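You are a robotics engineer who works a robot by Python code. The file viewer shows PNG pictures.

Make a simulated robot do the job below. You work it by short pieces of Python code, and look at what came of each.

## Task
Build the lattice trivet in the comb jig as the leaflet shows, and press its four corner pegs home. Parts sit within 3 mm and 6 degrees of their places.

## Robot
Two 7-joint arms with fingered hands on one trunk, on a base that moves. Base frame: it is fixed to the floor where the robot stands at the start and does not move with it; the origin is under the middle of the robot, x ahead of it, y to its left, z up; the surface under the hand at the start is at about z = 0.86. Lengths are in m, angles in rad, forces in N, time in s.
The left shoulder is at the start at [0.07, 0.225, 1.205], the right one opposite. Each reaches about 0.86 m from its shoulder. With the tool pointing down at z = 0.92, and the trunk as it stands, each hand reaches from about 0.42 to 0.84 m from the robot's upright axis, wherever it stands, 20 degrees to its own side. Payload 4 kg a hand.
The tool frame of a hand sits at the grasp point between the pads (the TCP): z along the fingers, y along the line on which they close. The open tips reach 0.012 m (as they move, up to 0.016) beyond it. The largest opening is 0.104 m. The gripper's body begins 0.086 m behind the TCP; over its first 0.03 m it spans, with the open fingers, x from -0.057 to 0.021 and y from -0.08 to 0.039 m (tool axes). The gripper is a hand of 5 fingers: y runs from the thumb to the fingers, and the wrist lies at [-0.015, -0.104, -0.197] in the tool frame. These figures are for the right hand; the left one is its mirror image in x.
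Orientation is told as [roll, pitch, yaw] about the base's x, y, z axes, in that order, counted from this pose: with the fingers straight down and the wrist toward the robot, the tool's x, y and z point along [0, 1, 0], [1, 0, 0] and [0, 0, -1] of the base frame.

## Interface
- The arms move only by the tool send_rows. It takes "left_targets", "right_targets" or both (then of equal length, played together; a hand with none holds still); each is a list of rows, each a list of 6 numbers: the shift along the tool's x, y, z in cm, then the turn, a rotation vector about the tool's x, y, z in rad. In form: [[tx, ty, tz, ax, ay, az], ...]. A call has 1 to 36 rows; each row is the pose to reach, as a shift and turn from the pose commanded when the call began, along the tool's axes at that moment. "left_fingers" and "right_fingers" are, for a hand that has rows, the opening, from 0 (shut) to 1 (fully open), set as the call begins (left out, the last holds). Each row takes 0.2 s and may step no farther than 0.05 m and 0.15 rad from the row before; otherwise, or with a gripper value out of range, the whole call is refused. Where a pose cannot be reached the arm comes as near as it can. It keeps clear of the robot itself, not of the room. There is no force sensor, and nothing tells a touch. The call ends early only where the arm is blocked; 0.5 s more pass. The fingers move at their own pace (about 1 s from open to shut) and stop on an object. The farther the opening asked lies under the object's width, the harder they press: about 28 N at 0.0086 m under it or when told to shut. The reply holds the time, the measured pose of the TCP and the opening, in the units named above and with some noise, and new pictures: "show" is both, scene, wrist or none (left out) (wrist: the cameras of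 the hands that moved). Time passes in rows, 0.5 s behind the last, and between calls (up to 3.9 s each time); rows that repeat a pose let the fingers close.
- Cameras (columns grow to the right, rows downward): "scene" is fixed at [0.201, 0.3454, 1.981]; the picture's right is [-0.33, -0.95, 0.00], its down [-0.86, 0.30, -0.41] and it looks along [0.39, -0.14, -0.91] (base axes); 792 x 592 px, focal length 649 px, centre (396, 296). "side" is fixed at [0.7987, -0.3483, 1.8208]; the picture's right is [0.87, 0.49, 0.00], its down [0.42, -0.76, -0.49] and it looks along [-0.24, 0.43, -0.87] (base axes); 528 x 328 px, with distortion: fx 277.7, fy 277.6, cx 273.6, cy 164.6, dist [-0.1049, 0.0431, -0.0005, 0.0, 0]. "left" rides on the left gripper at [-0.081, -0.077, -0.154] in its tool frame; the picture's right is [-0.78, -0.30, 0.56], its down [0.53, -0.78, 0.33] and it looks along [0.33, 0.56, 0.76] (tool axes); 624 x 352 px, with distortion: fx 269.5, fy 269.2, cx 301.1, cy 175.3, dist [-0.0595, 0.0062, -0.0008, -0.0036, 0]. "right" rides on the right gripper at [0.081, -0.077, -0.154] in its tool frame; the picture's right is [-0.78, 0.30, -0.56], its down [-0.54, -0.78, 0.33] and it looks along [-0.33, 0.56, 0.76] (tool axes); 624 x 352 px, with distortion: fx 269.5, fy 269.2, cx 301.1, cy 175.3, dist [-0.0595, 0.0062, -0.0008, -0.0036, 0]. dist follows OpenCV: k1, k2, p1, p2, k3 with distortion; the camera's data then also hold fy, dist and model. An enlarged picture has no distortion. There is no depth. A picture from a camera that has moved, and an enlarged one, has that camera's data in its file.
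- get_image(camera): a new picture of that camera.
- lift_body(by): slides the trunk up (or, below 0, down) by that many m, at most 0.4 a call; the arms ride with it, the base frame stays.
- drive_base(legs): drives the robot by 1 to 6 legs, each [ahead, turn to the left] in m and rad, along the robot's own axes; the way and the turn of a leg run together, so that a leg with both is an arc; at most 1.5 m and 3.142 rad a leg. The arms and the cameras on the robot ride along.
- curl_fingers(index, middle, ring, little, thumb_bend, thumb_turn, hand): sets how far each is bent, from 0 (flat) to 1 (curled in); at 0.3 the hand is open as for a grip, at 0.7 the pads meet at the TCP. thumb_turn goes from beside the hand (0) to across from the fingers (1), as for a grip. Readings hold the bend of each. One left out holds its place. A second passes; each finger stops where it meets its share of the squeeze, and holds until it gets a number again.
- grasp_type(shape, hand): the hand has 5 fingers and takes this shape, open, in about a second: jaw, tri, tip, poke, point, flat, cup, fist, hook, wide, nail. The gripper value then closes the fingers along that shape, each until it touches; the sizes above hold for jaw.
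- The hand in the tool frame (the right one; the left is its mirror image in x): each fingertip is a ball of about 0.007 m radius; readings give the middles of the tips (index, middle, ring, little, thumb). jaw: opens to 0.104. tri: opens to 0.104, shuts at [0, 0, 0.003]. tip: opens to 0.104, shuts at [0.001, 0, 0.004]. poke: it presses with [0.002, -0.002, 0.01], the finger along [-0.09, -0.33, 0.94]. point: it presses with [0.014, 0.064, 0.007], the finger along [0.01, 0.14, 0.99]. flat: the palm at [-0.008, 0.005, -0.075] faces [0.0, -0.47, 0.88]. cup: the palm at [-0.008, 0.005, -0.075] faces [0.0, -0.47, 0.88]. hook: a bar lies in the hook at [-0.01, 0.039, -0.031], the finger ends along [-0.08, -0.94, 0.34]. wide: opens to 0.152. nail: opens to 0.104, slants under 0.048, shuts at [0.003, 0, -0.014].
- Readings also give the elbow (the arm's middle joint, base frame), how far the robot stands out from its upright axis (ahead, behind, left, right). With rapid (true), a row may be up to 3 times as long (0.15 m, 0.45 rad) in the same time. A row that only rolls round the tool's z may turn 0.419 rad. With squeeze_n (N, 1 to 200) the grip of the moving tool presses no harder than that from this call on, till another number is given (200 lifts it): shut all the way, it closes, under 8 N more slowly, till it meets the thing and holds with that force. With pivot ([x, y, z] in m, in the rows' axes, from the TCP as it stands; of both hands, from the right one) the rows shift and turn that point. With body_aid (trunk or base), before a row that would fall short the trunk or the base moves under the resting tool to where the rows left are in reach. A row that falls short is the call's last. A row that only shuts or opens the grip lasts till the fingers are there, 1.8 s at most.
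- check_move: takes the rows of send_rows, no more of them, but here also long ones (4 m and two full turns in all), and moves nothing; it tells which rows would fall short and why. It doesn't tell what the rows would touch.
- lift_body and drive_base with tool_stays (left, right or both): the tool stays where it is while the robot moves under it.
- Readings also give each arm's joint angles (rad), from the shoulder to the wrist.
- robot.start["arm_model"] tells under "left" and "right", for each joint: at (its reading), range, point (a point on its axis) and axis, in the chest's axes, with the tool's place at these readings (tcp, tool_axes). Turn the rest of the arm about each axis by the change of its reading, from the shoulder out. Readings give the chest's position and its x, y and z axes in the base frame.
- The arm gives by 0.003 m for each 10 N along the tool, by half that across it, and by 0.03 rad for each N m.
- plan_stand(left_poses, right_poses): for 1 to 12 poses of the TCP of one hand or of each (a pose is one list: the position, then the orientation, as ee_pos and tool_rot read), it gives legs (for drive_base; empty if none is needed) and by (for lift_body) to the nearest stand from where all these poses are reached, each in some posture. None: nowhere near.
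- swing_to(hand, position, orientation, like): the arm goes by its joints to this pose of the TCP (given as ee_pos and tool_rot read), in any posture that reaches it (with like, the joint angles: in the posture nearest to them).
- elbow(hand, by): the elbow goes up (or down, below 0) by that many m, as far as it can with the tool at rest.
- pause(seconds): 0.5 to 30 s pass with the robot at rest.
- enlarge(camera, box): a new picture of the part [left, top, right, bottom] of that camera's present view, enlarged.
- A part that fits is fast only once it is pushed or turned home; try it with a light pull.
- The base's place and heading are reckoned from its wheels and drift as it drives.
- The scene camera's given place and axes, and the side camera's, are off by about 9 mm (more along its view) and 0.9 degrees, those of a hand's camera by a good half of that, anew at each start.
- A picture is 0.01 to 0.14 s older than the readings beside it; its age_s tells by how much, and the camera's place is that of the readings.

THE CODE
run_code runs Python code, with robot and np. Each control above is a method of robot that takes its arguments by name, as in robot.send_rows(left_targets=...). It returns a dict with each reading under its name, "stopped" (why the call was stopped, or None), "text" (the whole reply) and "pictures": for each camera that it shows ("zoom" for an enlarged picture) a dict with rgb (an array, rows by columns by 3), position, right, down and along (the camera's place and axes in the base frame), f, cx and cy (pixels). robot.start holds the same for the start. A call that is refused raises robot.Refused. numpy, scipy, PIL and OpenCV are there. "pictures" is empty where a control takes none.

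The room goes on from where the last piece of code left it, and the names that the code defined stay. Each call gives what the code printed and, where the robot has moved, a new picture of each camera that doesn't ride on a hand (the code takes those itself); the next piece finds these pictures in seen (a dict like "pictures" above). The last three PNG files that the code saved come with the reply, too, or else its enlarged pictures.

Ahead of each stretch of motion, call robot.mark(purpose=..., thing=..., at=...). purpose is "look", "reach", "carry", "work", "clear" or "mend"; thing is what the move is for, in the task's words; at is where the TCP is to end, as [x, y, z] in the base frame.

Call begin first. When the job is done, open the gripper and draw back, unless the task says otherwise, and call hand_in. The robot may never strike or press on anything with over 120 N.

Request:
begin()

```text
The code runs in /workdir/runs/start0.
time: 0.0
left_ee_pos: [0.5185, 0.2635, 1.1331]
left_tool_rot: [-0.001, -0.001, 0.0]
left_gripper_width: 0.1039
left_shape: jaw
left_bend: [0.3, 0.3, 0.3, 0.3, 0.3, 0.97]
left_fingertips: [[-0.0064, 0.0576, 0.0035], [0.0111, 0.0584, 0.0035], [0.0287, 0.0594, -0.0004], [0.043, 0.0576, -0.0189], [0.0005, -0.0588, 0.0023]]
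left_joint angles: [1.141, 0.876, -0.574, 2.037, 1.037, -1.857, 0.752]
left_elbow: [0.278, 0.4693, 1.1271]
right_ee_pos: [0.5861, -0.1711, 1.098]
right_tool_rot: [0.001, 0.0, 0.001]
right_gripper_width: 0.1035
right_shape: jaw
right_bend: [0.3, 0.3, 0.3, 0.3, 0.3, 0.97]
right_fingertips: [[0.0052, 0.058, 0.0023], [-0.011, 0.0591, 0.004], [-0.0281, 0.0595, -0.0004], [-0.0432, 0.0573, -0.0187], [-0.0003, -0.0597, 0.0026]]
right_joint angles: [1.269, 0.639, -0.871, 1.831, -2.262, 1.745, -2.281]
right_elbow: [0.3376, -0.4126, 1.1372]
trunk travel left (down, up): [-0.7, 0.24]
robot x, y, heading: [-0.0015, -0.0012, 0.0]
stands out: [0.661, 0.27, 0.553, 0.488]
chest position: [-0.0003, -0.0011, 1.205]
chest axes: [[1.0, 0.0, -0.0002], [0.0, 1.0, 0.0], [0.0002, 0.0, 1.0]]
at 0 s; pictures: scene, side
```

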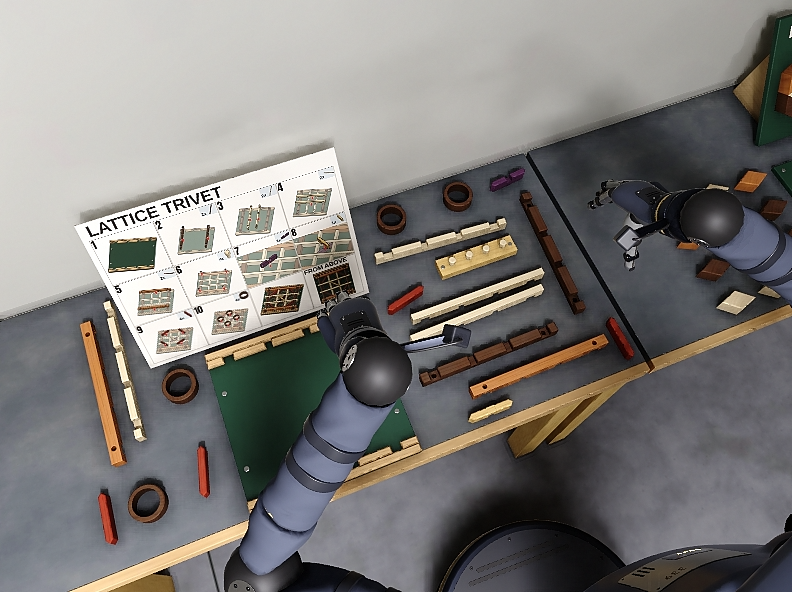

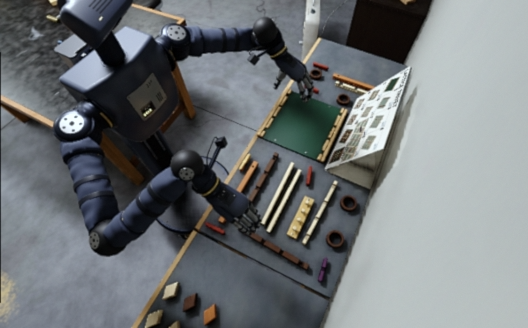

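```python
from PIL import Image
import json
def save(p,name):
    Image.fromarray(p['rgb']).save(name)
r=robot.enlarge(camera='scene',box=[70,140,380,372])
p=r['pictures']['zoom']; save(p,'leaf.png'); print(p['rgb'].shape, {k:v for k,v in p.items() if k!='rgb'})
print(r['text'])
print(robot.start.keys())
print(robot.start['arm_model'])
```

```text
(592, 792, 3) {'position': array([0.201 , 0.3454, 1.981 ]), 'right': array([-0.3255, -0.9455,  0.    ]), 'down': array([-0.8604,  0.2962, -0.4148]), 'along': array([ 0.3922, -0.135 , -0.9099]), 'f': 1655.9, 'cx': 832.3, 'cy': 398.1, 'age_s': 0.046}
2.55 times; it has an f, cx and cy of its own
dict_keys(['stopped', 'text', 'time', 'left_ee_pos', 'left_tool_rot', 'left_gripper_width', 'left_shape', 'left_bend', 'left_fingertips', 'left_joint angles', 'left_elbow', 'right_ee_pos', 'right_tool_rot', 'right_gripper_width', 'right_shape', 'right_bend', 'right_fingertips', 'right_joint angles', 'right_elbow', 'trunk travel left (down, up)', 'robot x, y, heading', 'stands out', 'chest position', 'chest axes', 'pictures', 'arm_model'])
{'left': {'at': [1.14092, 0.87616, -0.57386, 2.03732, 1.03638, -1.85668, 0.75294], 'range': [[-1.15192, 2.96706], [-0.40143, 2.56563], [-2.56563, 2.56563], [0.03491, 2.51327], [-2.86234, 2.86234], [-2.00713, 2.00713], [-3.00197, 3.00197]], 'point': [[0.0698, 0.1549, 0.0001], [0.0698, 0.2249, 0.0001], [0.1274, 0.301, -0.0263], [0.2764, 0.4715, -0.0761], [0.332, 0.4171, -0.0114], [0.414, 0.2788, 0.1249], [0.4472, 0.2788, 0.081]], 'axis': [[0.0, -1.0, 0.0], [0.4166, 0.0, 0.9091], [-0.5819, -0.7683, 0.2666], [0.3604, -0.5375, -0.7623], [-0.3894, 0.656, -0.6466], [-0.5459, -0.7298, -0.4116], [-0.6019, -0.0001, 0.7986]], 'slides': [False, False, False, False, False, False, False], 'tcp': [0.5185, 0.2638, -0.0723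], 'tool_axes': [[-0.0001, 1.0, 0.0], [1.0, 0.0001, 0.0001], [0.0001, 0.0, -1.0]]}, 'right': {'at': [1.26973, 0.63809, -0.8704, 1.83085, -2.2623, 1.74603, -2.28097], 'range': [[-1.15192, 2.96706], [-0.40143, 2.56563], [-2.56563, 2.56563], [0.03491, 2.51327], [-2.86234, 2.86234], [-2.00713, 2.00713], [-3.00197, 3.00197]], 'point': [[0.0698, -0.1551, 0.0001], [0.0698, -0.2251, 0.0001], [0.1457, -0.284, -0.0235], [0.3355, -0.4093, -0.0689], [0.3939, -0.3436, -0.0189], [0.4799, -0.1862, 0.0919], [0.513, -0.1862, 0.048]], 'axis': [[0.0, -1.0, 0.0], [-0.2964, 0.0, -0.9551], [0.7672, -0.5956, -0.2381], [-0.14, -0.5178, 0.844], [0.4076, 0.7467, 0.5257], [-0.6059, 0.6518, -0.4561], [0.6017, 0.0004, -0.7987]], 'slides': [False, False, False, False, False, False, False], 'tcp': [0.5843, -0.1711, -0.1053], 'tool_axes': [[-0.0003, 1.0, 0.0002], [1.0, 0.0003, -0.0001], [-0.0001, 0.0002, -1.0]]}}
at 0 s; pictures: leaf.png
```

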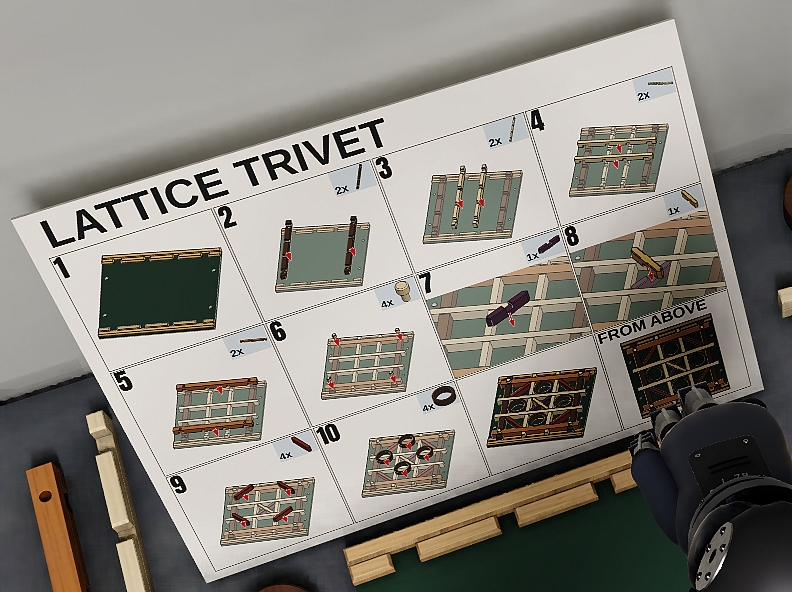

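```python
def zoom(cam,box,name=None):
    r=robot.enlarge(camera=cam,box=[int(b) for b in box]); p=r['pictures']['zoom']
    if name: save(p,name)
    return p
zoom('scene',[150,180,282,279],'a.png')
zoom('scene',[228,160,360,259],'b.png')
zoom('scene',[235,225,367,324],'c.png');
```

```text
at 0 s; pictures: a.png, b.png, c.png
```

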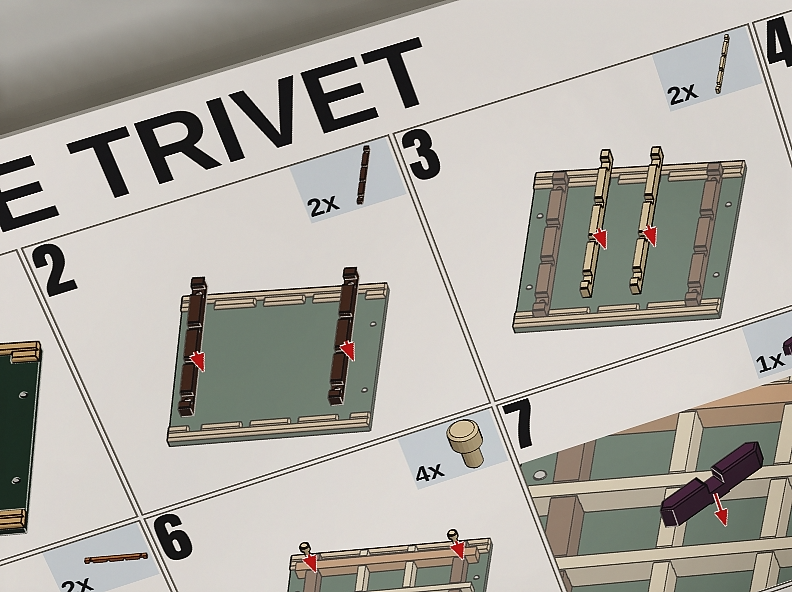

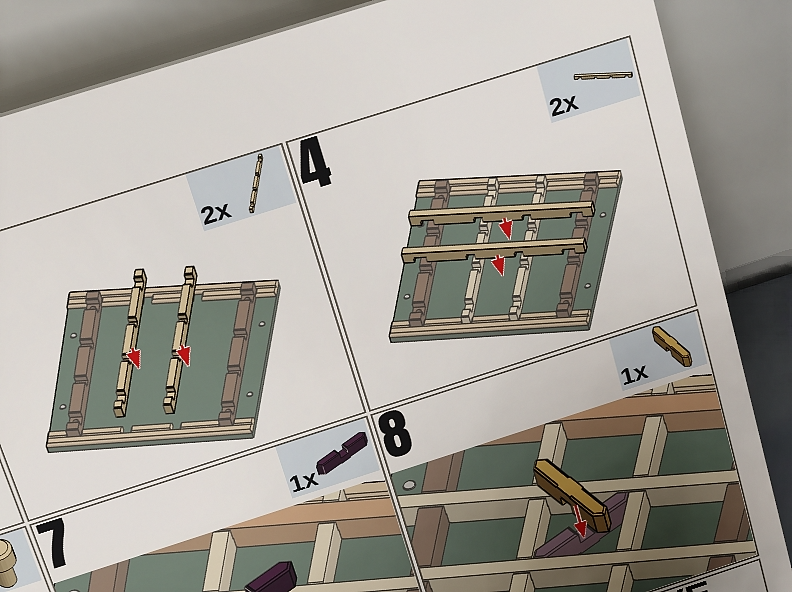

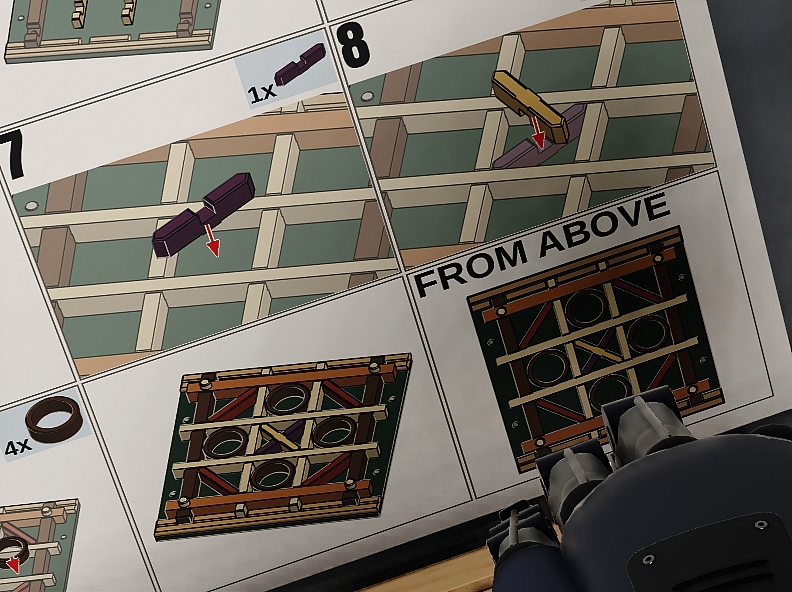

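```python
zoom('scene',[110,250,242,349],'a.png')
zoom('scene',[135,280,267,379],'b.png')
zoom('scene',[295,250,370,306],'c.png');
```

```text
at 0 s; pictures: a.png, b.png, c.png
```

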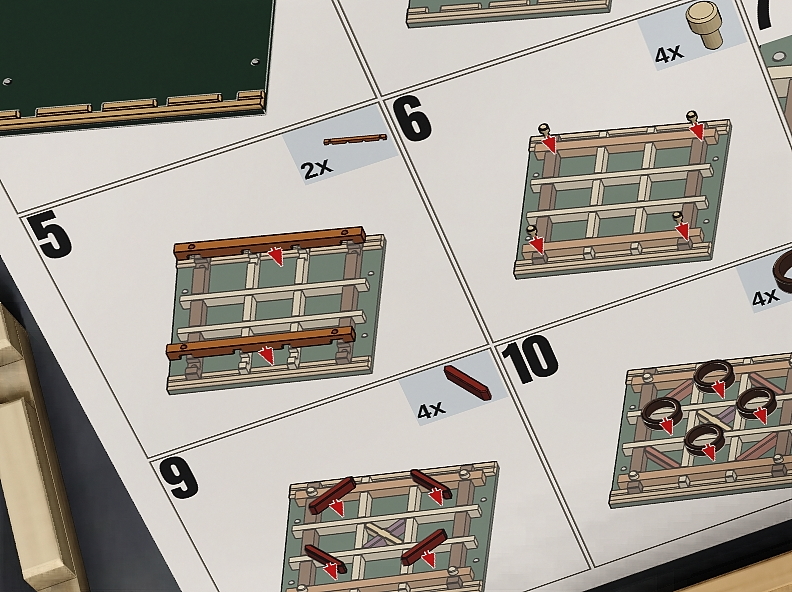

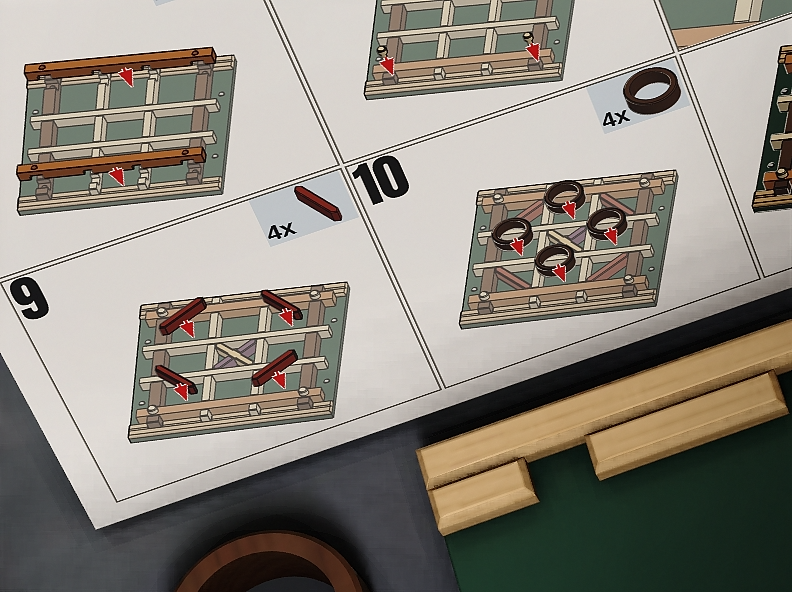

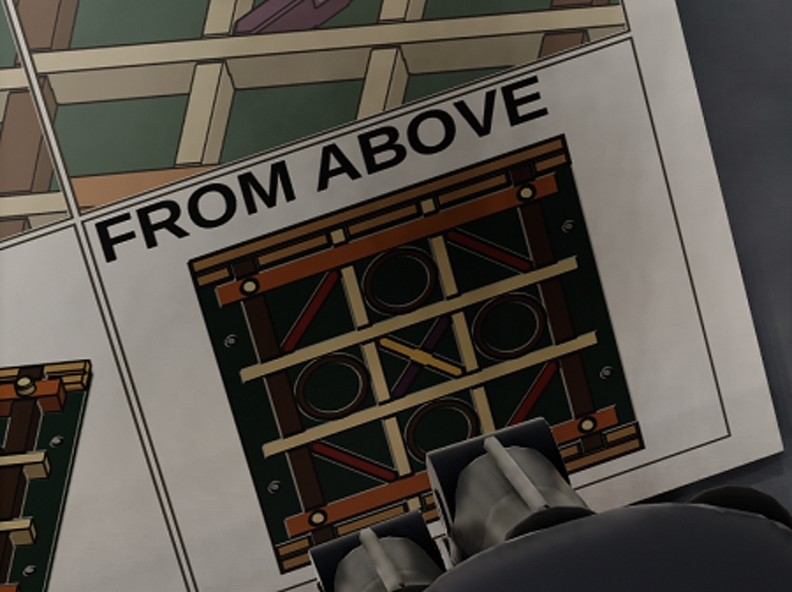

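```python
Z={}
Z['r1']=zoom('scene',[360,150,560,300],'a.png')
Z['r2']=zoom('scene',[370,270,570,420],'b.png')
Z['r3']=zoom('scene',[460,280,660,430],'c.png');
```

```text
at 0 s; pictures: a.png, b.png, c.png
```

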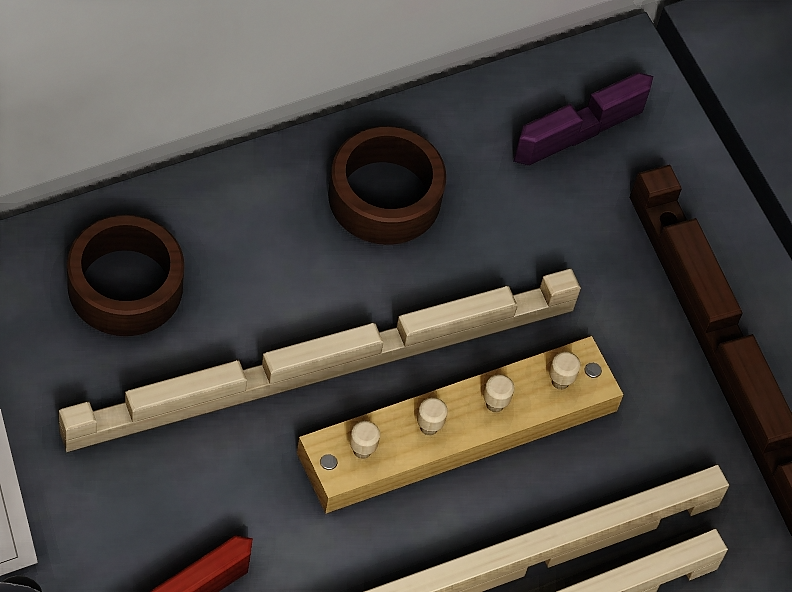

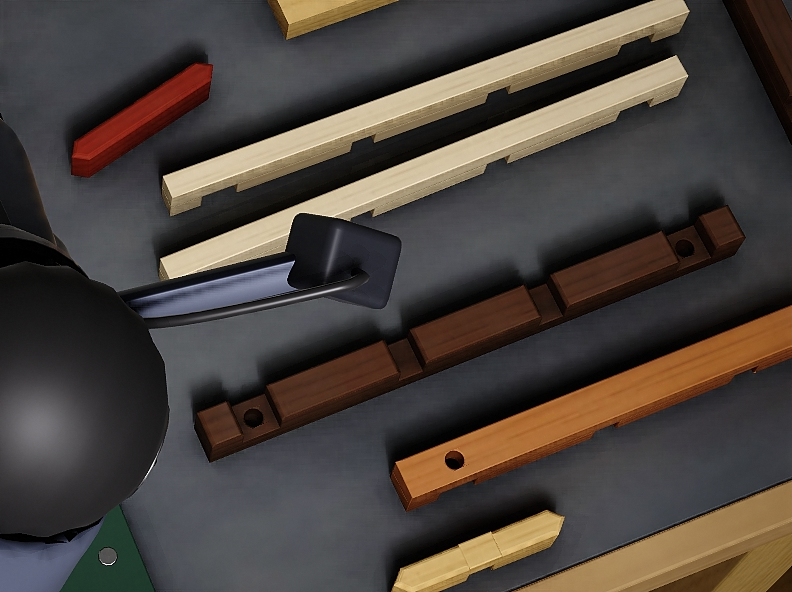

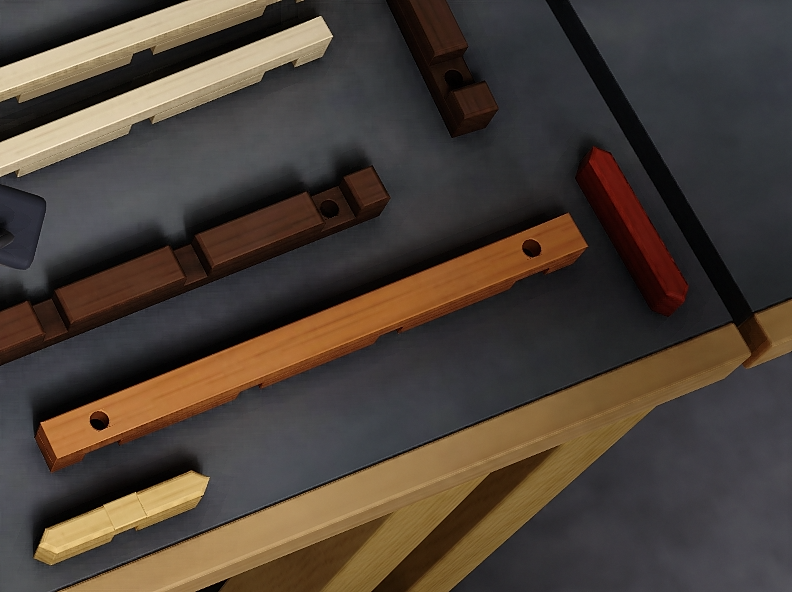

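```python
Z['l1']=zoom('scene',[50,290,290,470],'a.png')
Z['l2']=zoom('scene',[60,410,260,560],'b.png')
Z['jig']=zoom('scene',[190,300,460,502],'c.png');
```

```text
at 0 s; pictures: a.png, b.png, c.png
```

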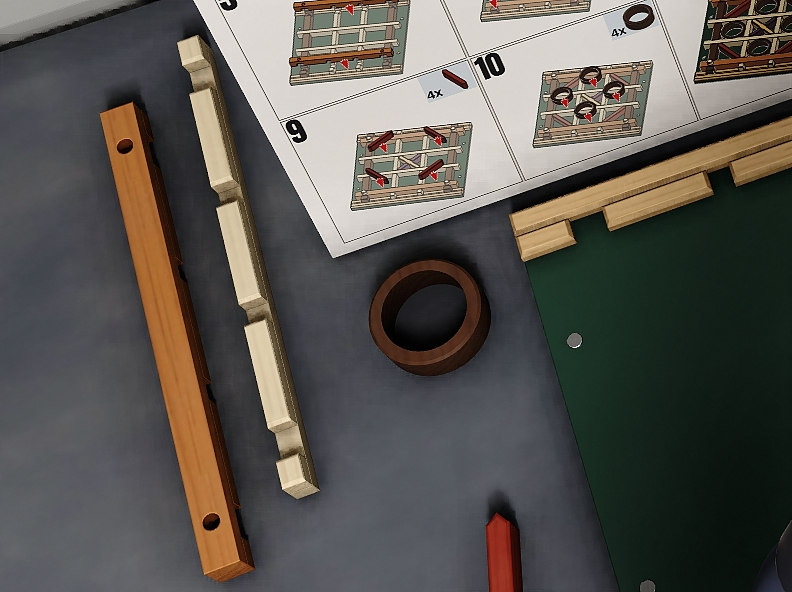

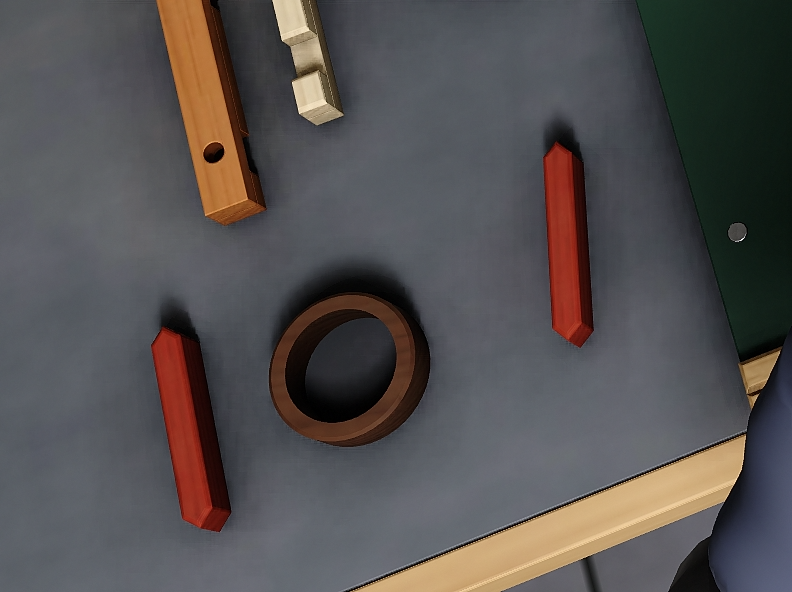

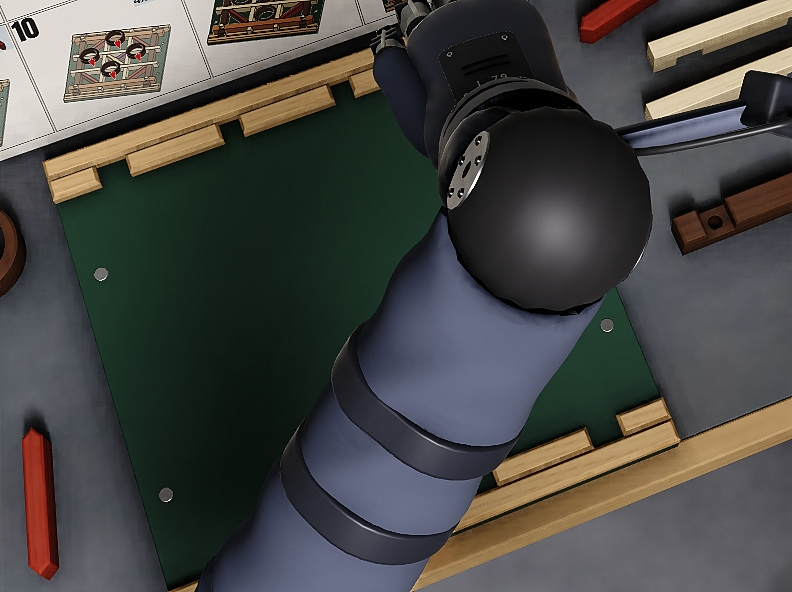

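```python
Z['sj']=zoom('side',[245,55,385,175],'a.png')
pl=robot.get_image(camera='left'); pr=robot.get_image(camera='right')
save(pl['pictures']['left'],'b.png'); save(pr['pictures']['right'],'c.png')
print({k:v for k,v in pl['pictures']['left'].items() if k!='rgb'})
print({k:v for k,v in Z['sj'].items() if k!='rgb'}, Z['sj']['rgb'].shape)
```

```text
{'position': array([0.4416, 0.1815, 1.286 ]), 'right': array([-0.296 , -0.7758, -0.5572]), 'down': array([-0.7764,  0.5352, -0.3328]), 'along': array([ 0.5563,  0.3342, -0.7607]), 'f': 269.5, 'cx': 301.1, 'cy': 175.3, 'fy': 269.2, 'dist': array([-0.0595,  0.0062, -0.0008, -0.0036,  0.    ]), 'model': 'radial', 'age_s': 0.039}
{'position': array([ 0.7987, -0.3483,  1.8208]), 'right': array([0.8741, 0.4857, 0.    ]), 'down': array([ 0.4235, -0.7621, -0.4898]), 'along': array([-0.2379,  0.4282, -0.8718]), 'f': 738.0, 'cx': 150.0, 'cy': 300.1, 'age_s': 0.044} (328, 528, 3)
at 0 s; pictures: a.png, b.png, c.png
```

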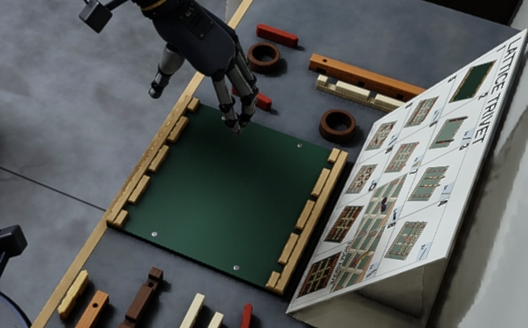

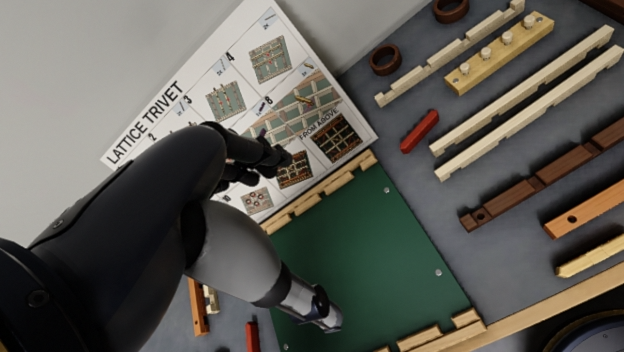

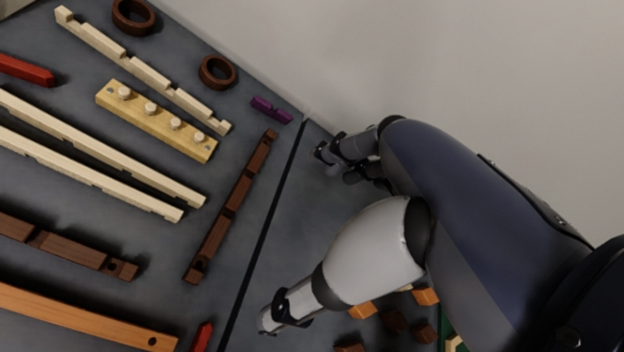

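```python
import time, cv2, pickle, os, scipy
print(os.getcwd())
from scipy.spatial.transform import Rotation as Rot
from scipy.optimize import least_squares
def camR(p): return np.array([p['right'],p['down'],p['along']],float)
def ray(p,uv):
    uv=np.array(uv,float)
    fy=p.get('fy',p['f'])
    if 'dist' in p:
        K=np.array([[p['f'],0,p['cx']],[0,fy,p['cy']],[0,0,1]])
        n=cv2.undistortPoints(uv.reshape(-1,1,2),K,np.array(p['dist'],float)).reshape(2)
    else: n=np.array([(uv[0]-p['cx'])/p['f'],(uv[1]-p['cy'])/fy])
    d=camR(p).T@np.array([n[0],n[1],1]); return d/np.linalg.norm(d)
def bp(p,uv,z):
    d=ray(p,uv); o=np.array(p['position']); return o+d*(z-o[2])/d[2]
S0=robot.start['pictures']['scene']
print({k:v for k,v in S0.items() if k!='rgb'})
for n,uv in dict(jigFL=(206,354),jigNR=(421,449),scrFL=(224,394),scrNL=(247,469),scrNR=(397,411),redL=(107,516),purple=(507,180),redR=(620,340),yellow=(490,410),pegs=(476,253),orangeL=(102,392),ringL=(148,502)).items():
    print(n,bp(S0,uv,0.87).round(3))
t=time.time(); z=zoom('scene',[200,300,332,399]); print(time.time()-t, {k:v for k,v in z.items() if k!='rgb'})
t=time.time(); z=zoom('left',[300,150,404,209]); print(time.time()-t, z['rgb'].shape,{k:v for k,v in z.items() if k!='rgb'})
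```

```text
/workdir/runs/start0
{'position': array([0.201 , 0.3454, 1.981 ]), 'right': array([-0.3255, -0.9455,  0.    ]), 'down': array([-0.8604,  0.2962, -0.4148]), 'along': array([ 0.3922, -0.135 , -0.9099]), 'f': 648.9, 'cx': 396.0, 'cy': 296.0, 'age_s': 0.046}
jigFL [0.683 0.543 0.87 ]
jigNR [0.396 0.233 0.87 ]
scrFL [0.599 0.529 0.87 ]
scrNL [0.46  0.521 0.87 ]
scrNR [0.471 0.251 0.87 ]
redL [0.461 0.754 0.87 ]
purple [ 0.853 -0.119  0.87 ]
redR [ 0.463 -0.177  0.87 ]
yellow [0.42  0.097 0.87 ]
pegs [0.716 0.004 0.87 ]
orangeL [0.673 0.731 0.87 ]
ringL [0.461 0.687 0.87 ]
1.1214537620544434 {'position': array([0.201 , 0.3454, 1.981 ]), 'right': array([-0.3255, -0.9455,  0.    ]), 'down': array([-0.8604,  0.2962, -0.4148]), 'along': array([ 0.3922, -0.135 , -0.9099]), 'f': 3880.5, 'cx': 1173.4, 'cy': -23.9, 'age_s': 0.046}
0.6320149898529053 (350, 624, 3) {'position': array([0.4416, 0.1815, 1.286 ]), 'right': array([-0.296 , -0.7758, -0.5572]), 'down': array([-0.7764,  0.5352, -0.3328]), 'along': array([ 0.5563,  0.3342, -0.7607]), 'f': 1579.5, 'cx': 9.3, 'cy': 149.8, 'age_s': 0.039}
at 0 s; pictures: 018_zoom.png, 019_zoom.png
```

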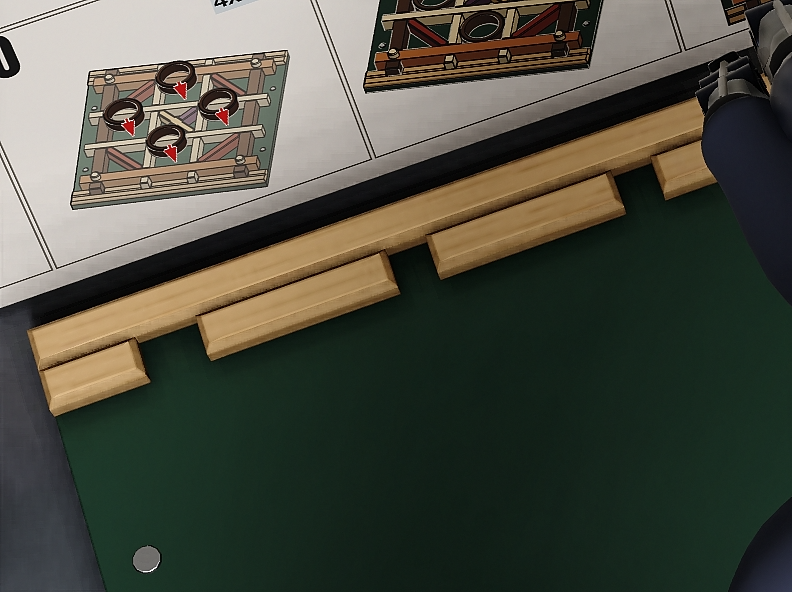

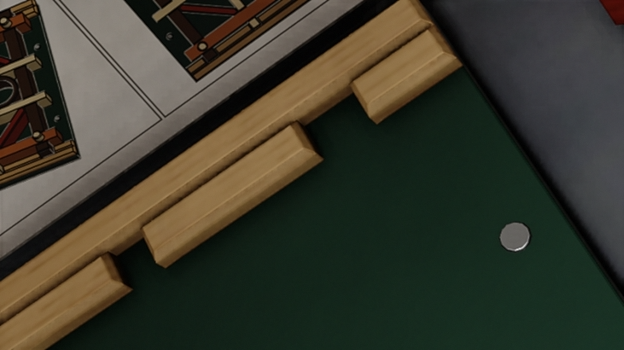

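```python
SIZE={'scene':(792,592),'side':(528,328),'left':(624,352),'right':(624,352)}
def mosaic(cam,box,k=6.0):
    W,H=SIZE[cam]; tw,th=W/k,H/k
    l,t,r,b=box
    nx=max(1,int(np.ceil((r-l-tw)/(tw*0.9)))+1); ny=max(1,int(np.ceil((b-t-th)/(th*0.9)))+1)
    xs=np.linspace(l,max(l,r-tw),nx); ys=np.linspace(t,max(t,b-th),ny)
    tiles=[]
    for y in ys:
        for x in xs:
            x=min(max(0,x),W-np.ceil(tw)); yy=min(max(0,y),H-np.ceil(th))
            tiles.append(zoom(cam,[round(x),round(yy),round(x)+int(np.ceil(tw)),round(yy)+int(np.ceil(th))]))
    f=float(np.median([q['f'] for q in tiles]))
    ext=np.array([[(-q['cx'])/q['f'],(-q['cy'])/q['f'],(q['rgb'].shape[1]-q['cx'])/q['f'],(q['rgb'].shape[0]-q['cy'])/q['f']] for q in tiles])
    x0,y0=ext[:,0].min(),ext[:,1].min(); x1,y1=ext[:,2].max(),ext[:,3].max()
    cx,cy=-x0*f,-y0*f; w,h=int((x1-x0)*f),int((y1-y0)*f)
    acc=np.zeros((h,w,3),np.float32); wt=np.zeros((h,w),np.float32)
    for q in tiles:
        s=f/q['f']; hh,ww=q['rgb'].shape[:2]
        # continuous coordinates with the corner at 0
        M=np.array([[s,0,cx-s*q['cx']+0.5*s-0.5],[0,s,cy-s*q['cy']+0.5*s-0.5]])
        wx=np.minimum(np.arange(ww)+0.1,ww-np.arange(ww)-0.9); wy=np.minimum(np.arange(hh)+0.1,hh-np.arange(hh)-0.9)
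        m=(np.clip(wy,0,40)[:,None]*np.clip(wx,0,40)[None,:]).astype(np.float32)
        mm=cv2.warpAffine(m,M,(w,h)); acc+=cv2.warpAffine(q['rgb'].astype(np.float32),M,(w,h),flags=cv2.INTER_CUBIC,borderMode=cv2.BORDER_REPLICATE)*mm[...,None]; wt+=mm
    rgb=np.clip(acc/np.maximum(wt,1e-6)[...,None],0,255).astype(np.uint8)
    out=dict(rgb=rgb,f=f,cx=cx-0.5,cy=cy-0.5,cam=cam)   # index coordinates
    for kx in ('position','right','down','along'): out[kx]=np.mean([q[kx] for q in tiles],0)
    return out
t=time.time()
M={}
M['s0']=mosaic('scene',[50,140,690,570]); print(M['s0']['rgb'].shape,time.time()-t)
Image.fromarray(M['s0']['rgb']).resize((960,645)).save('a.png')
```

```text
(2571, 3829, 3) 35.206026792526245
at 0 s; pictures: a.png
```

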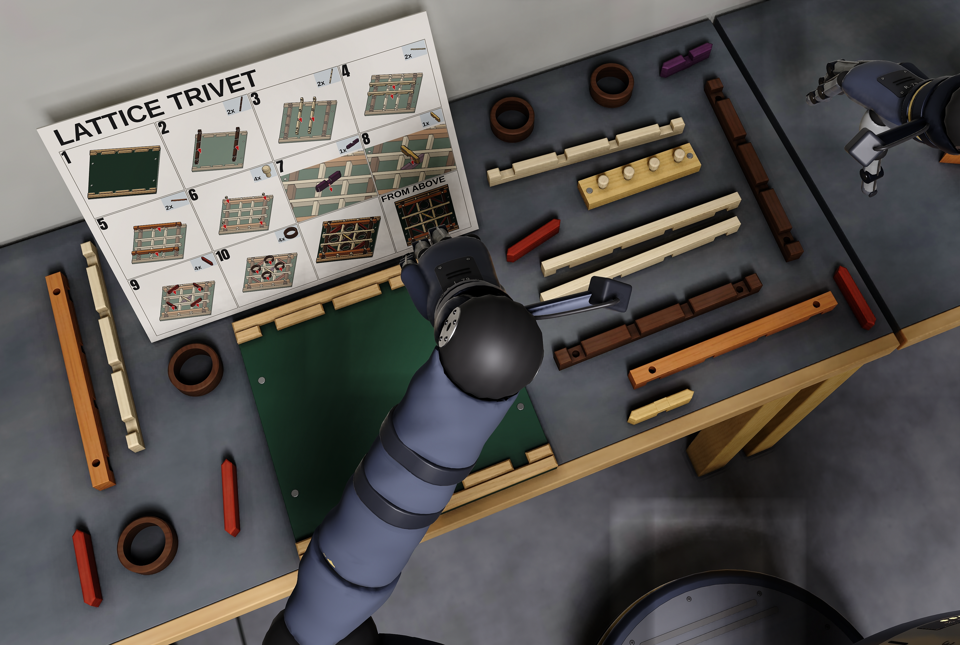

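```python
t=time.time()
M['d0']=mosaic('side',[190,55,400,295]); print(M['d0']['rgb'].shape,time.time()-t)
M['l0']=mosaic('left',[170,0,624,352],k=4); print(M['l0']['rgb'].shape,time.time()-t)
M['r0']=mosaic('right',[0,0,370,352],k=4); print(M['r0']['rgb'].shape,time.time()-t)
for k,n in (('d0','a.png'),('l0','b.png'),('r0','c.png')):
    im=Image.fromarray(M[k]['rgb']); im.thumbnail((1100,1100)); im.save(n)
pickle.dump(M,open('M0.pkl','wb'))
```

```text
(1443, 1281, 3) 8.487036228179932
(1472, 1868, 3) 22.56115412712097
(1439, 1511, 3) 31.784743070602417
at 0 s; pictures: a.png, b.png, c.png
```

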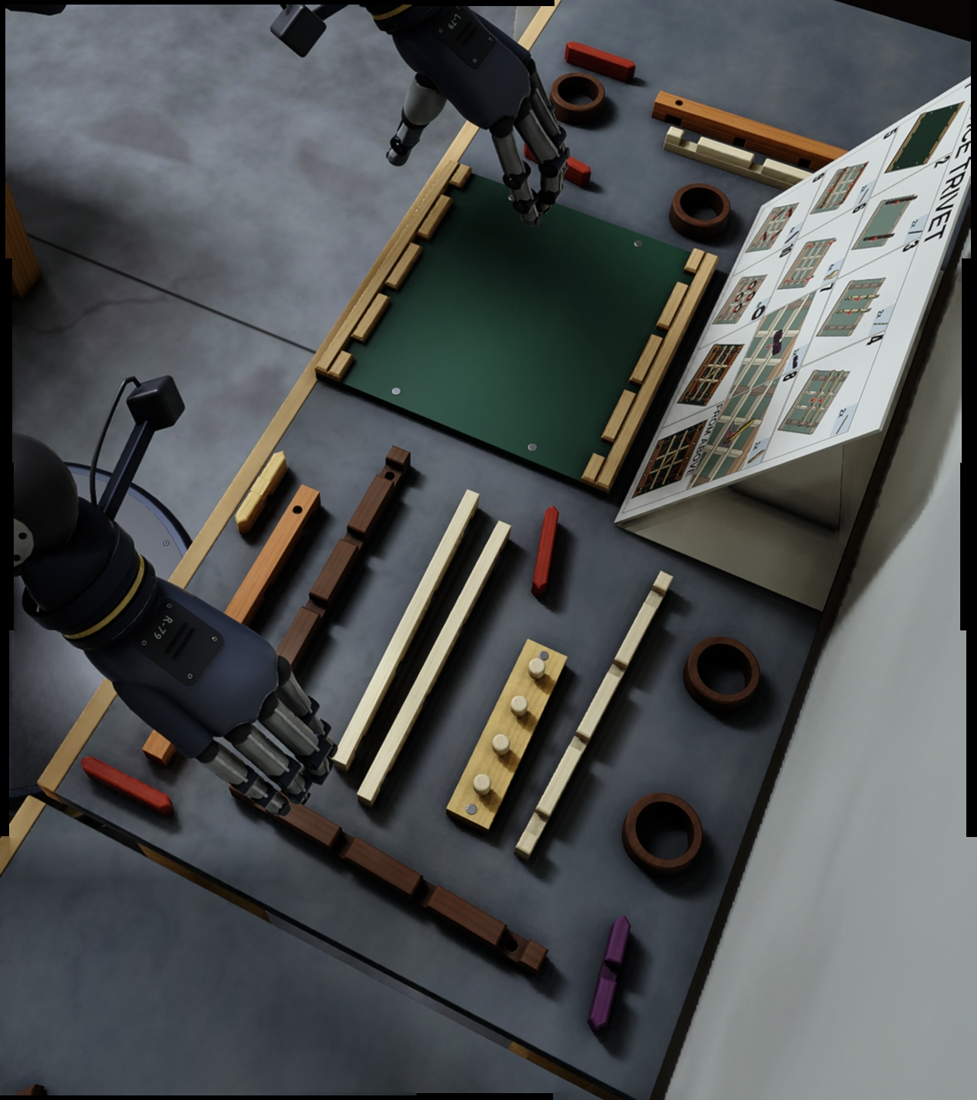

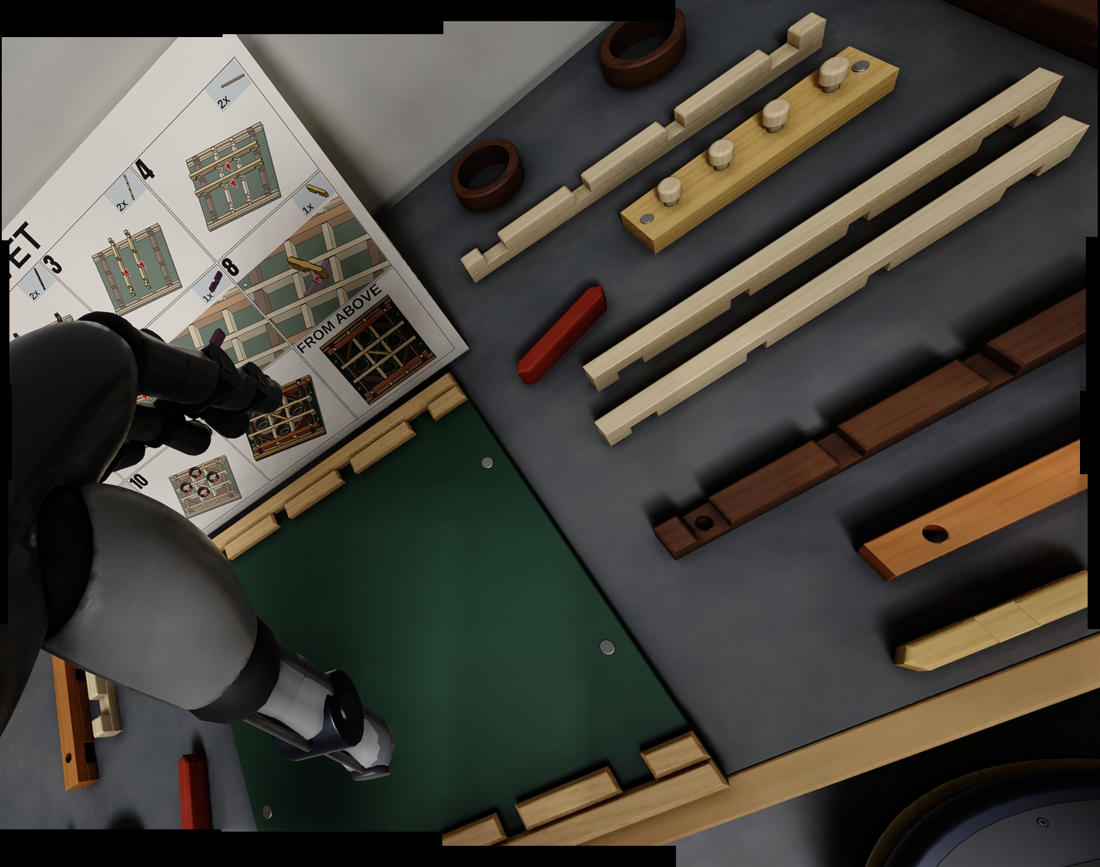

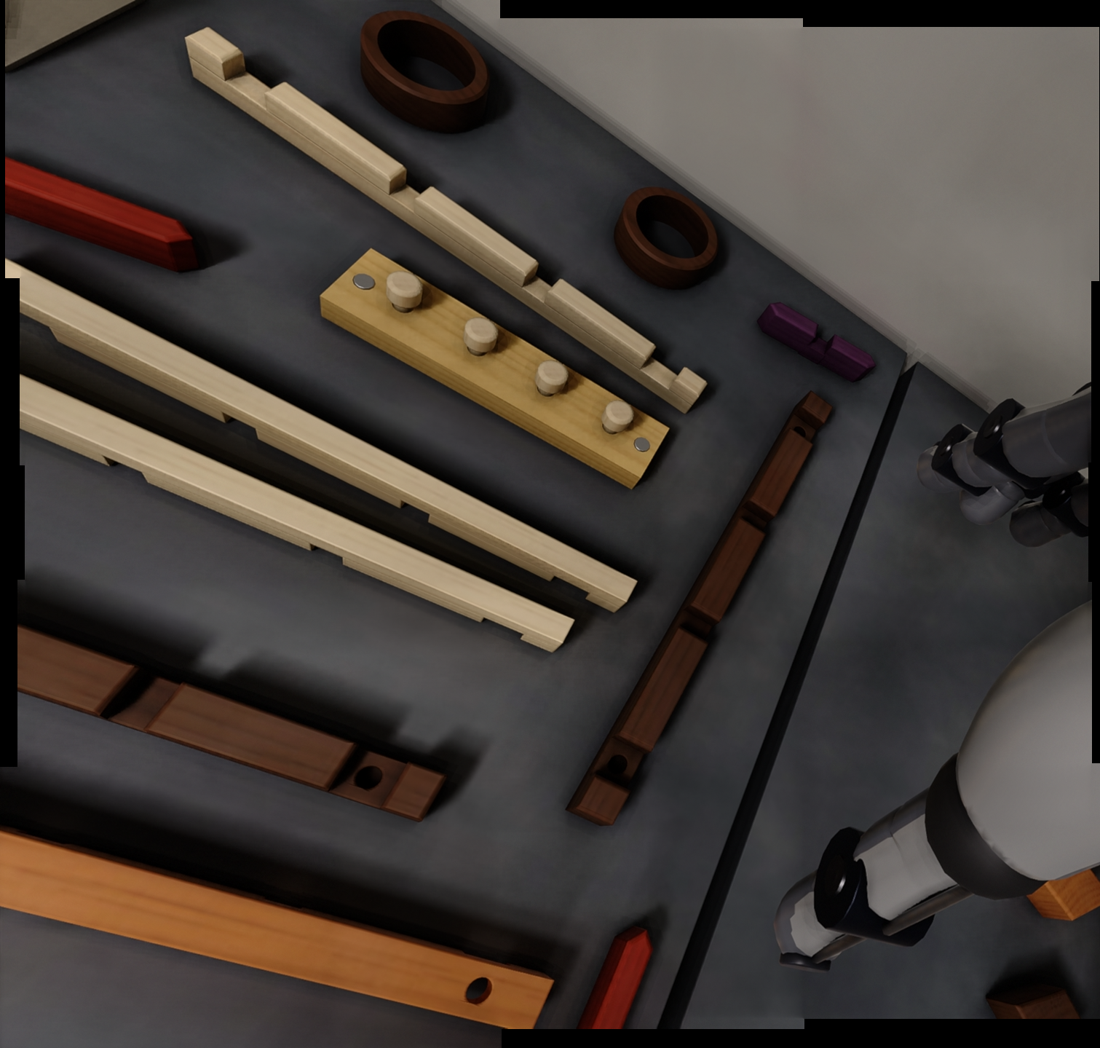

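```python
from scipy import ndimage as ndi
from PIL import ImageDraw
def ell_refine(rgb,uv,r0,r1,sign,it=3):
    g=cv2.GaussianBlur(np.log(rgb.astype(np.float32).mean(2)+12),(0,0),0.8)
    c=np.array(uv,float); th=np.linspace(0,2*np.pi,72,endpoint=False); E=None
    for i in range(it):
        pts=[]
        for a in th:
            d=np.array([np.cos(a),np.sin(a)])
            if E is None: rs=np.arange(r0,r1,0.25)
            else:
                (ex,ey),(A,B),an=E; an=np.radians(an); aa=a-an
                rr=1/np.sqrt((np.cos(aa)/(A/2))**2+(np.sin(aa)/(B/2))**2); rs=np.arange(rr-2.5,rr+2.5,0.2)
            P=c+rs[:,None]*d; v=ndi.map_coordinates(g,[P[:,1],P[:,0]],order=1)
            dv=np.gradient(v)*sign; j=np.argmax(dv); pts.append(P[j])
        pts=np.array(pts,np.float32); keep=np.ones(len(pts),bool)
        for k in range(4):
            E=cv2.fitEllipse(pts[keep]); (ex,ey),(A,B),an=E; an=np.radians(an)
            q=(pts-[ex,ey])@np.array([[np.cos(an),-np.sin(an)],[np.sin(an),np.cos(an)]])
            e=np.abs(np.hypot(q[:,0]/(A/2),q[:,1]/(B/2))-1); keep=e<=np.percentile(e,75)
        c=np.array(E[0])
    return c,E
rough={'s0':(3829/960,dict(scrFL=(262,380),scrNL=(294.5,493),scrNR=(520,407),hoL=(588,191),hoR=(693,156),orRL=(651,371),orRR=(816,303),dkAL=(575,356),dkAR=(741,283),orLF=(56,292),orLN=(96,463))),
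'd0':(1443/1100,dict(scrFL=(638,243),scrFR=(532,447),scrNR=(396,391),hoL=(543,656),hoR=(471,809),orRL=(297,509),dkAL=(389,475),orLN=(678,102))),
'l0':(1868/1100,dict(scrFR=(487,462),scrNR=(607,647),scrNL=(266,812),hoL=(647,218),hoR=(860,66),dkAL=(704,522),orRL=(935,533),orLN=(68,758))),
'r0':(1511/1100,dict(hoL=(363,281),hoR=(641,444),dkAR=(369,777),orRR=(479,990)))}
OBS={}
def montage(items,name,cols=8,s=120):
    rows=(len(items)+cols-1)//cols; im=Image.new('RGB',(cols*s,rows*s))
    for i,(rgb,c,E,lab,h) in enumerate(items):
        k=s/(2*h); Mx=np.array([[k,0,s/2-k*c[0]],[0,k,s/2-k*c[1]]]); cr=cv2.warpAffine(rgb,Mx,(s,s),flags=cv2.INTER_CUBIC)
        cr=(255*(cr/255.)**0.7).astype(np.uint8)
        if E is not None: cv2.ellipse(cr,((s/2,s/2),(E[1][0]*k,E[1][1]*k),E[2]),(0,255,0),1)
        cv2.putText(cr,lab,(2,10),0,0.35,(255,255,0),1); im.paste(Image.fromarray(cr),((i%cols)*s,(i//cols)*s))
    im.save(name)
items=[]
for v,(sc,d) in rough.items():
    for n,uv in d.items():
        uv=(np.array(uv)+0.5)*sc-0.5
        big=v in('l0','r0')
        c,E=ell_refine(M[v]['rgb'],uv,3,26 if big else (20 if v=='s0' else 11),-1 if n[:2] in('sc','ho') else 1)
        OBS[(v,n)]=c; items.append((M[v]['rgb'],c,E,v+n,30 if v!='d0' else 15))
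montage(items,'a.png')
```

```text
at 0 s; pictures: a.png
```

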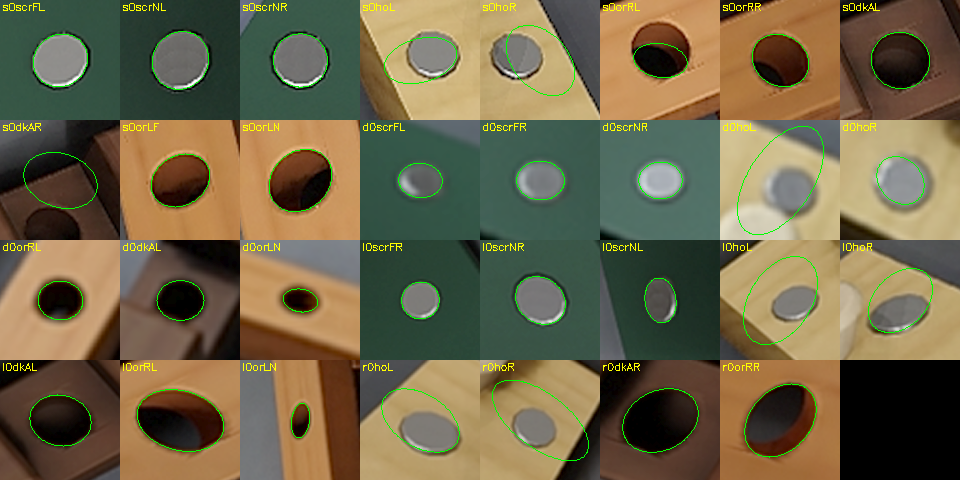

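```python
items=[]
for v,(sc,d) in rough.items():
    for n,uv in d.items():
        if not(n[:2]=='ho' or (v,n) in(('s0','dkAR'),('s0','orRL'),('s0','orRR'))): continue
        if (v,n)==('s0','dkAR'): uv=(739,289)
        uv=(np.array(uv)+0.5)*sc-0.5
        rgb=M[v]['rgb']
        if n[:2]=='ho':
            f=rgb.astype(np.float32); g=np.clip((f[...,0]-f[...,2])/(f[...,0]+5)*300,0,255); im=np.repeat(g[...,None],3,2)
            c,E=ell_refine(im+60,uv,4,18 if v!='d0' else 9.5,1)
        elif n[:2]=='or':
            c,E=ell_refine(rgb.astype(np.float32)**2,uv,11,17,1) 
        else: c,E=ell_refine(rgb,uv,9,18,1)
        OBS[(v,n)]=c; items.append((rgb,c,E,v+n,30 if v!='d0' else 15))
montage(items,'a.png')
def proj(p,X):
    X=np.asarray(X,float); q=(X-p['position'])@camR(p).T
    return np.stack([p['cx']+p['f']*q[...,0]/q[...,2],p['cy']+p['f']*q[...,1]/q[...,2]],-1)
def orth(Rm):
    u,s,vt=np.linalg.svd(Rm); return u@vt
def corr(p,c):
    # c: 3 shift (m) and 3 turn (rad), both in the camera's own axes
    Rm=orth(camR(p)); q=dict(p); q['position']=np.array(p['position'])+Rm.T@c[:3]
    R2=Rot.from_rotvec(c[3:]).as_matrix().T@Rm; q['right'],q['down'],q['along']=R2; return q
def tri(ps,uvs):
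    A=np.zeros((3,3)); b=np.zeros(3)
    for p,uv in zip(ps,uvs):
        d=ray(p,uv); P=np.eye(3)-np.outer(d,d); A+=P; b+=P@p['position']
    return np.linalg.solve(A,b)
names=sorted({n for v,n in OBS if sum(1 for vv,nn in OBS if nn==n)>1})
X0={n:tri([M[v] for v,nn in OBS if nn==n],[OBS[k] for k in OBS if k[1]==n]) for n in names}
cams=['scene','side','left','right']
SIG={'scene':[.006,.006,.012]+[np.radians(.6)]*3,'side':[.006,.006,.012]+[np.radians(.6)]*3,'left':[.0035,.0035,.006]+[np.radians(.33)]*3,'right':[.0035,.0035,.006]+[np.radians(.33)]*3}
def res(x,pr=False):
    C={c:x[6*i:6*i+6] for i,c in enumerate(cams)}; X={n:x[24+3*i:27+3*i] for i,n in enumerate(names)}
    r=[C[c]/SIG[c] for c in cams]
    for (v,n),uv in OBS.items():
        if n in X:
            e=proj(corr(M[v],C[M[v]['cam']]),X[n])-uv; r.append(e/0.6)
            if pr: print(v,n,e.round(2))
    for grp in (['scrFL','scrFR','scrNL','scrNR'],['hoL','hoR'],['orRL','orRR','orLN'],['dkAL','dkAR']):
        z=np.array([X[n][2] for n in grp]); r.append((z-z.mean())/0.0002)
    return np.concatenate(r)
x0=np.concatenate([np.zeros(24)]+[X0[n] for n in names]); s=least_squares(res,x0,x_scale=0.001,loss='soft_l1'); res(s.x,True)
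CC={c:s.x[6*i:6*i+6] for i,c in enumerate(cams)}; XX={n:s.x[24+3*i:27+3*i] for i,n in enumerate(names)}
np.set_printoptions(suppress=True,precision=4,linewidth=150)
for c in cams: print(c,CC[c][:3]*1000,np.degrees(CC[c][3:]))
cov=np.linalg.inv(s.jac.T@s.jac); sd=np.sqrt(np.diag(cov))
for i,n in enumerate(names): print(n,XX[n],sd[24+3*i:27+3*i])
```

```text
s0 scrFL [0.08 0.07]
s0 scrNL [ 0.18 -0.28]
s0 scrNR [-0.34  0.66]
s0 hoL [0.62 0.86]
s0 hoR [-7.89 -2.1 ]
s0 orRL [ 1.01 -2.13]
s0 orRR [-0.14  0.24]
s0 dkAL [-0.41  0.77]
s0 dkAR [ 0.36 -0.13]
s0 orLN [-0.16 -0.17]
d0 scrFL [ 0.29 -0.08]
d0 scrFR [ 0.08 -0.06]
d0 scrNR [-0.13  0.45]
d0 hoL [0.56 0.27]
d0 hoR [-0.2 -0.3]
d0 orRL [-0.18 -0.56]
d0 dkAL [-0.13  0.25]
d0 orLN [-0.17 -0.01]
l0 scrFR [0.06 0.  ]
l0 scrNR [ 0.17 -0.73]
l0 scrNL [-0.48  0.45]
l0 hoL [-0.52 -0.23]
l0 hoR [0.53 0.2 ]
l0 dkAL [ 0.16 -1.28]
l0 orRL [-0.3   0.81]
l0 orLN [0.44 0.22]
r0 hoL [-0.03 -0.1 ]
r0 hoR [0.06 0.45]
r0 dkAR [-0.24 -0.18]
r0 orRR [ 0.19 -0.01]
scene [ 5.5614 -8.167  -1.649 ] [ 0.5317  0.7872 -0.3156]
side [-2.2588 -6.3029 -9.8857] [ 0.0783 -0.303   0.2021]
left [ 0.2745  1.023  -0.3551] [-0.0504 -0.0027 -0.1654]
right [-1.5355 -0.8516  7.3394] [-0.1633 -0.2199  0.2874]
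dkAL [0.5188 0.1412 0.8788] [0.0038 0.0029 0.0076]
dkAR [ 0.5316 -0.0786  0.8787] [0.0039 0.0034 0.0076]
hoL [0.7159 0.0491 0.8833] [0.0052 0.003  0.0075]
hoR [ 0.7215 -0.0937  0.8833] [0.0052 0.0036 0.0075]
orLN [0.5689 0.6935 0.8904] [0.0049 0.0082 0.0075]
orRL [0.4678 0.0663 0.8903] [0.0036 0.0028 0.0075]
orRR [ 0.4805 -0.1542  0.8904] [0.0037 0.004  0.0075]
scrFL [0.6067 0.5003 0.8793] [0.0048 0.006  0.0075]
scrFR [0.6182 0.2306 0.8793] [0.0045 0.0034 0.0075]
scrNL [0.4678 0.494  0.8793] [0.0041 0.0058 0.0075]
scrNR [0.4796 0.2243 0.8794] [0.0037 0.0033 0.0075]
at 0 s; pictures: a.png
```

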